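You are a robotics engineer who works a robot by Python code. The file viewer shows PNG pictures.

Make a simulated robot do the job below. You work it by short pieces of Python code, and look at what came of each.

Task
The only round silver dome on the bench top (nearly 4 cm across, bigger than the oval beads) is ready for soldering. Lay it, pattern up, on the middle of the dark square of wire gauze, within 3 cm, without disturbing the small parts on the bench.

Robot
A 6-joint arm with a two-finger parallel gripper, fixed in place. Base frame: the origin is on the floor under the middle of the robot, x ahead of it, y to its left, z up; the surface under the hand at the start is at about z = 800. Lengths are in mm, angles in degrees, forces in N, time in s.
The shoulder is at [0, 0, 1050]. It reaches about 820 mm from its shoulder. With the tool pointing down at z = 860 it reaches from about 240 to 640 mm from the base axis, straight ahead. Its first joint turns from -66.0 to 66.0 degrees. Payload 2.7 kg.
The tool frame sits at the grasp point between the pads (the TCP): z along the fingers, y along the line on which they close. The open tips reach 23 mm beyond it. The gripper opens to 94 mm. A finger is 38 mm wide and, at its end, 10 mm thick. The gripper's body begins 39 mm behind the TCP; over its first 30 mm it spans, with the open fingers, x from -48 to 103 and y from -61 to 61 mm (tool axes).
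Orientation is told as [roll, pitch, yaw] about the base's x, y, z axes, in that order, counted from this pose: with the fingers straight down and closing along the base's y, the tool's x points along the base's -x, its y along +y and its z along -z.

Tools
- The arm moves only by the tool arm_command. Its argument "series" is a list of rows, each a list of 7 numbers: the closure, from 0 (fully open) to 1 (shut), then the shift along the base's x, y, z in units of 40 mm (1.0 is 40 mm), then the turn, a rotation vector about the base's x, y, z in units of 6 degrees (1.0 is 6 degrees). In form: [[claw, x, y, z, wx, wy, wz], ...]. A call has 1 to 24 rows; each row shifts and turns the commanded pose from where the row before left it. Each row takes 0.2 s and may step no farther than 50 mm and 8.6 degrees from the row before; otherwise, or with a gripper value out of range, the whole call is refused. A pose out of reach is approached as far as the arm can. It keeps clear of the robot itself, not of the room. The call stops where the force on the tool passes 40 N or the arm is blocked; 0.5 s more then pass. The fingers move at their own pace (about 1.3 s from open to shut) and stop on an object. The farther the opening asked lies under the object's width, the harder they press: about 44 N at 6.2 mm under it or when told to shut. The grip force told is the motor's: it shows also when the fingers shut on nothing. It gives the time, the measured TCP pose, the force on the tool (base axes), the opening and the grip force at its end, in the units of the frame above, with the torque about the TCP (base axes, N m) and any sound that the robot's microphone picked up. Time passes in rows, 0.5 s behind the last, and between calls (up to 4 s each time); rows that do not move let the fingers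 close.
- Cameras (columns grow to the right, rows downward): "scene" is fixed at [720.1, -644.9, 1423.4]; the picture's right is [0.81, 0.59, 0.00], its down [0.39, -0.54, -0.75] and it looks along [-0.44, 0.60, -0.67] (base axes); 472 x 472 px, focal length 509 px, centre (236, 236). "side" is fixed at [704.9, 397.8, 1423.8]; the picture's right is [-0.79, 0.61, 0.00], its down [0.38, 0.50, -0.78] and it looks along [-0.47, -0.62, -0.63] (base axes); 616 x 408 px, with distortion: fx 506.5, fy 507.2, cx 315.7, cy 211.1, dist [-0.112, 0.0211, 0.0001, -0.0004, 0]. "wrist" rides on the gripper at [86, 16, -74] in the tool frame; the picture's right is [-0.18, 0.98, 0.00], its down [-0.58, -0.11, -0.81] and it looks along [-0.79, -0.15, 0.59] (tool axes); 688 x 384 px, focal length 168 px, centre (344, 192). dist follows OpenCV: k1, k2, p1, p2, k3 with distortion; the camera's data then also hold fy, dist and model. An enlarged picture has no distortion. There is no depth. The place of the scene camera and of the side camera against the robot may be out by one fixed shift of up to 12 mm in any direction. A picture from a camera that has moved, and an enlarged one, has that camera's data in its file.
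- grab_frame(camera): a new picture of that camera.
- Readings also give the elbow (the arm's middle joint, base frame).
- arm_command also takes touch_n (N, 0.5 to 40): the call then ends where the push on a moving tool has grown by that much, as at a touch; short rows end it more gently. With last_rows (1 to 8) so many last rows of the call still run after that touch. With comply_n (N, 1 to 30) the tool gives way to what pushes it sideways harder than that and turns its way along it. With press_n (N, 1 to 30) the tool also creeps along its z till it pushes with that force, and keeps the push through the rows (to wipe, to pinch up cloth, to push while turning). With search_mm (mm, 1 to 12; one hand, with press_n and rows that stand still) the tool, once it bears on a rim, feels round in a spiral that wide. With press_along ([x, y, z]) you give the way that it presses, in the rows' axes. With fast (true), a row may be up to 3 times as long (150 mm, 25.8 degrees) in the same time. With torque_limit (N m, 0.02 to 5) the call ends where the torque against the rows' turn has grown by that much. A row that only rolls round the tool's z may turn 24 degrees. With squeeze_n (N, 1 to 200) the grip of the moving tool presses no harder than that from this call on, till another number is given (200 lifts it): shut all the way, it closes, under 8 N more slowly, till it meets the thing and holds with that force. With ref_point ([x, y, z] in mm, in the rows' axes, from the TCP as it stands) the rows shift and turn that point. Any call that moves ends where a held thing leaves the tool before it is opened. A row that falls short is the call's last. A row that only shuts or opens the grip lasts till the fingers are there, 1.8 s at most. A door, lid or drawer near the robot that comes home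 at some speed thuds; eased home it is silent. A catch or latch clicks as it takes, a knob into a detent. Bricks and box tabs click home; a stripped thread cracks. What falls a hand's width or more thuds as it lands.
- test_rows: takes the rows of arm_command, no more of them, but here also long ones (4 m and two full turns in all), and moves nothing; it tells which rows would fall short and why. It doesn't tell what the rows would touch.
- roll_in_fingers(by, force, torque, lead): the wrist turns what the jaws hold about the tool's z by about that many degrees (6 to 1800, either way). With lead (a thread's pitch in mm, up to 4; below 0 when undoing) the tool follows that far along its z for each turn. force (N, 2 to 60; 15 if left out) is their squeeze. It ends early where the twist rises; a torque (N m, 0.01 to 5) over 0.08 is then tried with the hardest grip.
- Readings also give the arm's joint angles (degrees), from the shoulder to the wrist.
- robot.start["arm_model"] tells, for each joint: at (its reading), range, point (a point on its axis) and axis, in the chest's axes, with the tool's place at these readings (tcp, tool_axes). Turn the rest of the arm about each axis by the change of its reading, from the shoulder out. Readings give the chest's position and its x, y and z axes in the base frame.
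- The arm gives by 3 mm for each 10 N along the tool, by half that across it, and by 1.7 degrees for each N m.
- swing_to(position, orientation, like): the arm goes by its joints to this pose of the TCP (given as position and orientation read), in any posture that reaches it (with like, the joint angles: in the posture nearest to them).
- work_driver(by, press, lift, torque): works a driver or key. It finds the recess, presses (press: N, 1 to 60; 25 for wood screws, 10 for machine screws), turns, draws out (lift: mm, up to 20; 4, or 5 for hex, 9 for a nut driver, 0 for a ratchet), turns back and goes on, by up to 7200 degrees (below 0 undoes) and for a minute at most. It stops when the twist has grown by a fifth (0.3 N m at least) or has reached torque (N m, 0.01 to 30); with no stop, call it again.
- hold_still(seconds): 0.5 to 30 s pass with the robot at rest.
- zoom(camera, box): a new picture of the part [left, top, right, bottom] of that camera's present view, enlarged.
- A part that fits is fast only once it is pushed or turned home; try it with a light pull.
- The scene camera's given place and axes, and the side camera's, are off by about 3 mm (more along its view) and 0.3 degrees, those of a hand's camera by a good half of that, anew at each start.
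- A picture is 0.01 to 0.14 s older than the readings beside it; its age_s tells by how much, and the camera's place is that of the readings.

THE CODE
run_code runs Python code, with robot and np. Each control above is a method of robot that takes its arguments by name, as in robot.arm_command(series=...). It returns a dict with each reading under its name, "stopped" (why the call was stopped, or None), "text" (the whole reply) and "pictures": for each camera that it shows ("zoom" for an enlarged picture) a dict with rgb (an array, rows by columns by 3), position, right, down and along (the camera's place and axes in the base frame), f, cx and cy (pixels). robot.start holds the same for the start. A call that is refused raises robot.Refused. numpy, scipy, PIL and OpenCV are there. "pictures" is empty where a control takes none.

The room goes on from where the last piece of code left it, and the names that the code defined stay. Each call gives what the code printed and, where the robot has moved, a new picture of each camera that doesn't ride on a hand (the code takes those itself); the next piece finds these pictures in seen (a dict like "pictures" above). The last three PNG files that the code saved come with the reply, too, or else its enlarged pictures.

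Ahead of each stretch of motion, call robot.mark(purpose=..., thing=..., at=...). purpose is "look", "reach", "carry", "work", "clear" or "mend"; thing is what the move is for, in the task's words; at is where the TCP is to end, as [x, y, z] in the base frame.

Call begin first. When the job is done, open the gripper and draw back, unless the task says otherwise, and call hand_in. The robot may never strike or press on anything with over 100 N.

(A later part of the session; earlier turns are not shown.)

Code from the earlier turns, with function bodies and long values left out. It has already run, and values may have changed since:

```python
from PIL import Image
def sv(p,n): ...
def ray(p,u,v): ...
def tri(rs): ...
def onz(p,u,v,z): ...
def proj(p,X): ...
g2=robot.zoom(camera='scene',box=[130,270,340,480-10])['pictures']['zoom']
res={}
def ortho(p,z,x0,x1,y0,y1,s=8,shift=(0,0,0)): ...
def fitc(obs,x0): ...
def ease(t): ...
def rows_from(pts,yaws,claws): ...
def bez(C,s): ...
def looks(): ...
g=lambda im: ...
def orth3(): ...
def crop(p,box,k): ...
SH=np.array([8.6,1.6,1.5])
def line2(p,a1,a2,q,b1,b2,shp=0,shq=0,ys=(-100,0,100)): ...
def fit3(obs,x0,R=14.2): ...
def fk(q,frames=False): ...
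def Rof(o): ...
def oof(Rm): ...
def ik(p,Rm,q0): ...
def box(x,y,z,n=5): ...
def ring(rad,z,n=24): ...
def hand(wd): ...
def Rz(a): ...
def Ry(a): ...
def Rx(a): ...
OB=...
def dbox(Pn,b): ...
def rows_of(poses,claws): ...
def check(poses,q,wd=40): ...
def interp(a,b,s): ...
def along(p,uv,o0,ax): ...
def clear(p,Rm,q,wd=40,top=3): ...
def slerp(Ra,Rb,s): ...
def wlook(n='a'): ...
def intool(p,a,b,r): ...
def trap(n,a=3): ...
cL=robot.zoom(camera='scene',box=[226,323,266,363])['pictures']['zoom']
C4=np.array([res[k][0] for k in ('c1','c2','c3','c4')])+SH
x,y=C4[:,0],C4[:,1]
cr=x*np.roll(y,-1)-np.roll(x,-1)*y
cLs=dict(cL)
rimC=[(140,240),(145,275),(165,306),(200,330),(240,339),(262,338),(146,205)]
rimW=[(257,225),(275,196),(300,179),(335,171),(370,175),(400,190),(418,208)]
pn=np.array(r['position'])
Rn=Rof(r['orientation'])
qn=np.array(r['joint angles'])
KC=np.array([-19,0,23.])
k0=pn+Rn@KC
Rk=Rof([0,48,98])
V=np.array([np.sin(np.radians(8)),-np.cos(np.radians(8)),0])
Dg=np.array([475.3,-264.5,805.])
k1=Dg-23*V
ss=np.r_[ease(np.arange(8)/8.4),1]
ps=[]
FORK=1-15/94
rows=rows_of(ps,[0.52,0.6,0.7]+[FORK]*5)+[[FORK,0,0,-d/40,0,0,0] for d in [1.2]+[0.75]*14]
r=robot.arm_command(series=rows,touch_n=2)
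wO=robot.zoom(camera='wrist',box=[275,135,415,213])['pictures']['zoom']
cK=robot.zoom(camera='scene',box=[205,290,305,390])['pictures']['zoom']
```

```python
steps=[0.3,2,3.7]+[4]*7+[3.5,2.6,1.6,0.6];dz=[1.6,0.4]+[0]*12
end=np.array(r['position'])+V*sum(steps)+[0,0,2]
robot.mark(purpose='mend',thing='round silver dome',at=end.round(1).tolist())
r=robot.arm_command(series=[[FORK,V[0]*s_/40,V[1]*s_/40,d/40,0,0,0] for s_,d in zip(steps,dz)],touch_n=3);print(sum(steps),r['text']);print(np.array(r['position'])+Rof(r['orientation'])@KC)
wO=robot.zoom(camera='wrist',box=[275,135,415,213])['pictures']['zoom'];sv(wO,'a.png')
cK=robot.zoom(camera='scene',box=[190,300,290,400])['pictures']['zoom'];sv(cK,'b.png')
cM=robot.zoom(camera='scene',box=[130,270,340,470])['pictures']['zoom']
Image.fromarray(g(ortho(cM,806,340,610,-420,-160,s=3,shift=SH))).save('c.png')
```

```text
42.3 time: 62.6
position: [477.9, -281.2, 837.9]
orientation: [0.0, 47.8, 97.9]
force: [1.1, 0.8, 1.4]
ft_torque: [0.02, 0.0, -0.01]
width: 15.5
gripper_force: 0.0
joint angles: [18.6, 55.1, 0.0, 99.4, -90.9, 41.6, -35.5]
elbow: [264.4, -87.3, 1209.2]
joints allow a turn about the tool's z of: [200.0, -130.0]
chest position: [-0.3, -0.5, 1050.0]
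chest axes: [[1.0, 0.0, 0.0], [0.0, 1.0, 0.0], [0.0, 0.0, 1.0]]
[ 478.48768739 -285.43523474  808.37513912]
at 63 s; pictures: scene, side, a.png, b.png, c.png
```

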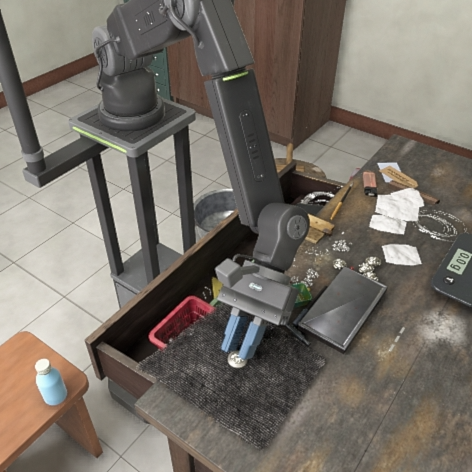

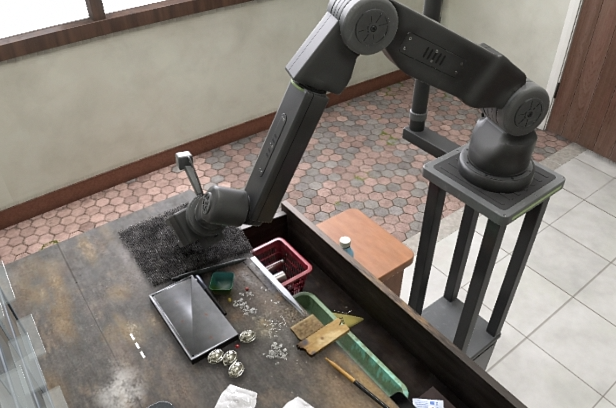

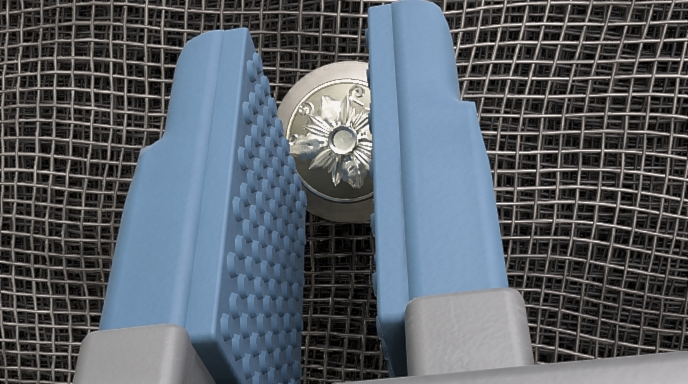

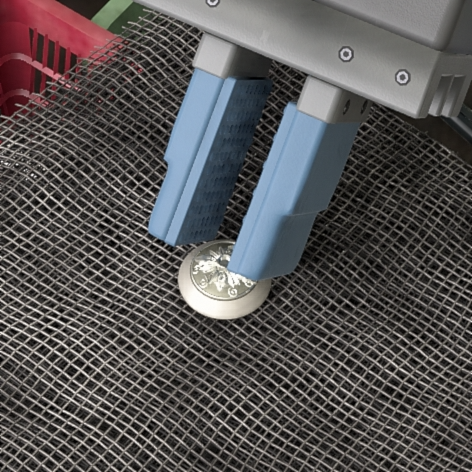

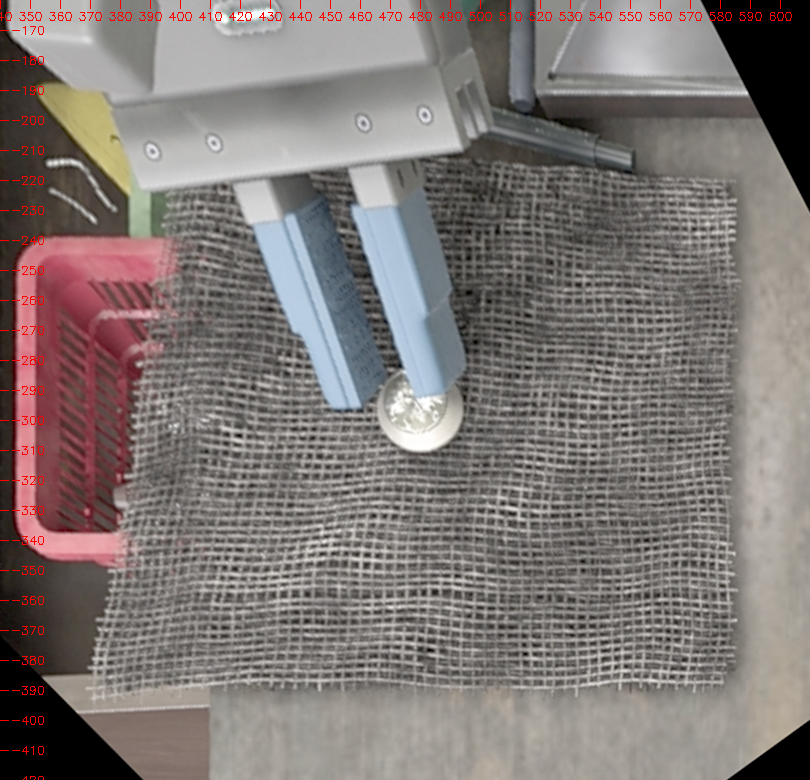

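```python
pn=np.array(r['position']);goal=pn-V*50+[0,0,100]
ps=[(bez([pn,pn-V*25+[0,0,30],goal],s),Rk) for s in ease(np.arange(8)/7)]
robot.mark(purpose='clear',thing='round silver dome',at=goal.round(1).tolist())
r=robot.arm_command(series=rows_of(ps,[FORK,0.5,0.2,0,0,0,0]));print(r['text'])
sZ=robot.zoom(camera='side',box=[190,290,370,400])['pictures']['zoom'];sv(sZ,'a.png')
cZ=robot.zoom(camera='scene',box=[130,270,340,470])['pictures']['zoom'];sv(cZ,'b.png')
wZ=robot.grab_frame(camera='wrist')['pictures']['wrist'];sv(wZ,'c.png')
```

```text
time: 64.5
position: [469.8, -231.5, 939.2]
orientation: [-0.1, 47.8, 98.0]
force: [-0.2, 0.2, -0.3]
ft_torque: [0.02, -0.01, 0.0]
width: 93.9
gripper_force: 0.0
joint angles: [11.9, 39.3, 0.0, 107.3, -77.3, 45.6, -46.3]
elbow: [220.6, -44.7, 1280.0]
joints allow a turn about the tool's z of: [210.0, -120.0]
chest position: [-0.3, -0.5, 1050.0]
chest axes: [[1.0, 0.0, 0.0], [0.0, 1.0, 0.0], [0.0, 0.0, 1.0]]
at 65 s; pictures: scene, side, a.png, b.png, c.png
```

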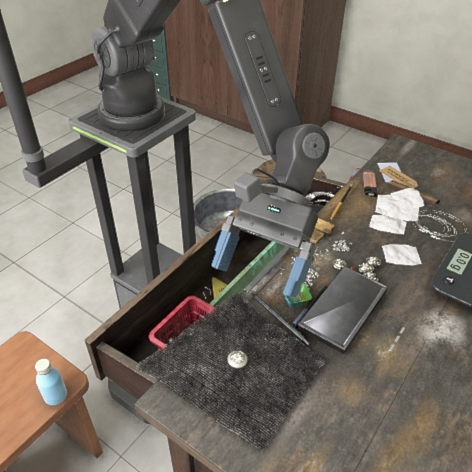

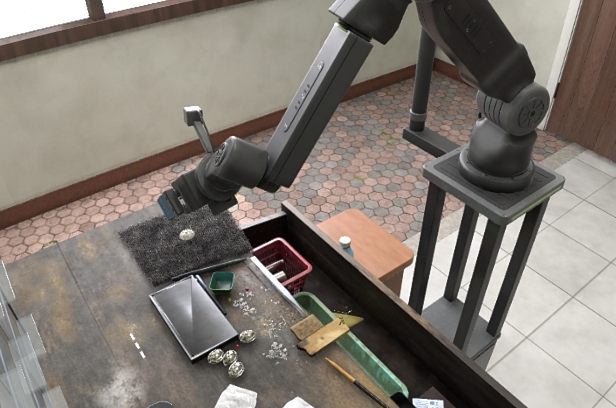

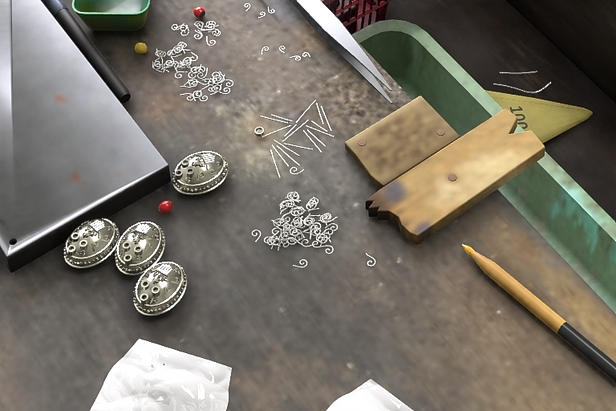

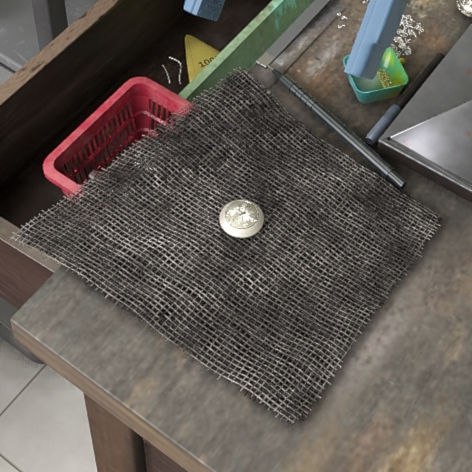

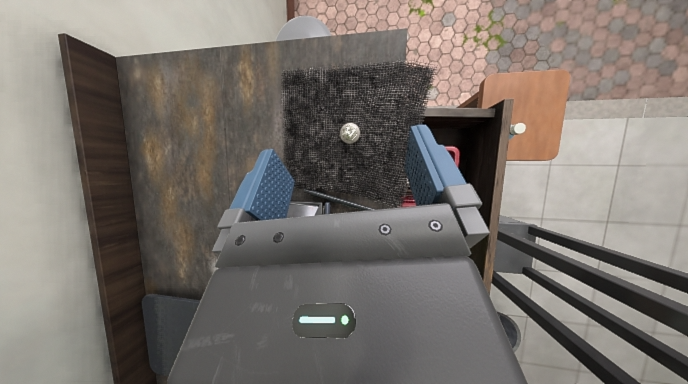

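Request:
hand_in()

```text
Handed in.
```

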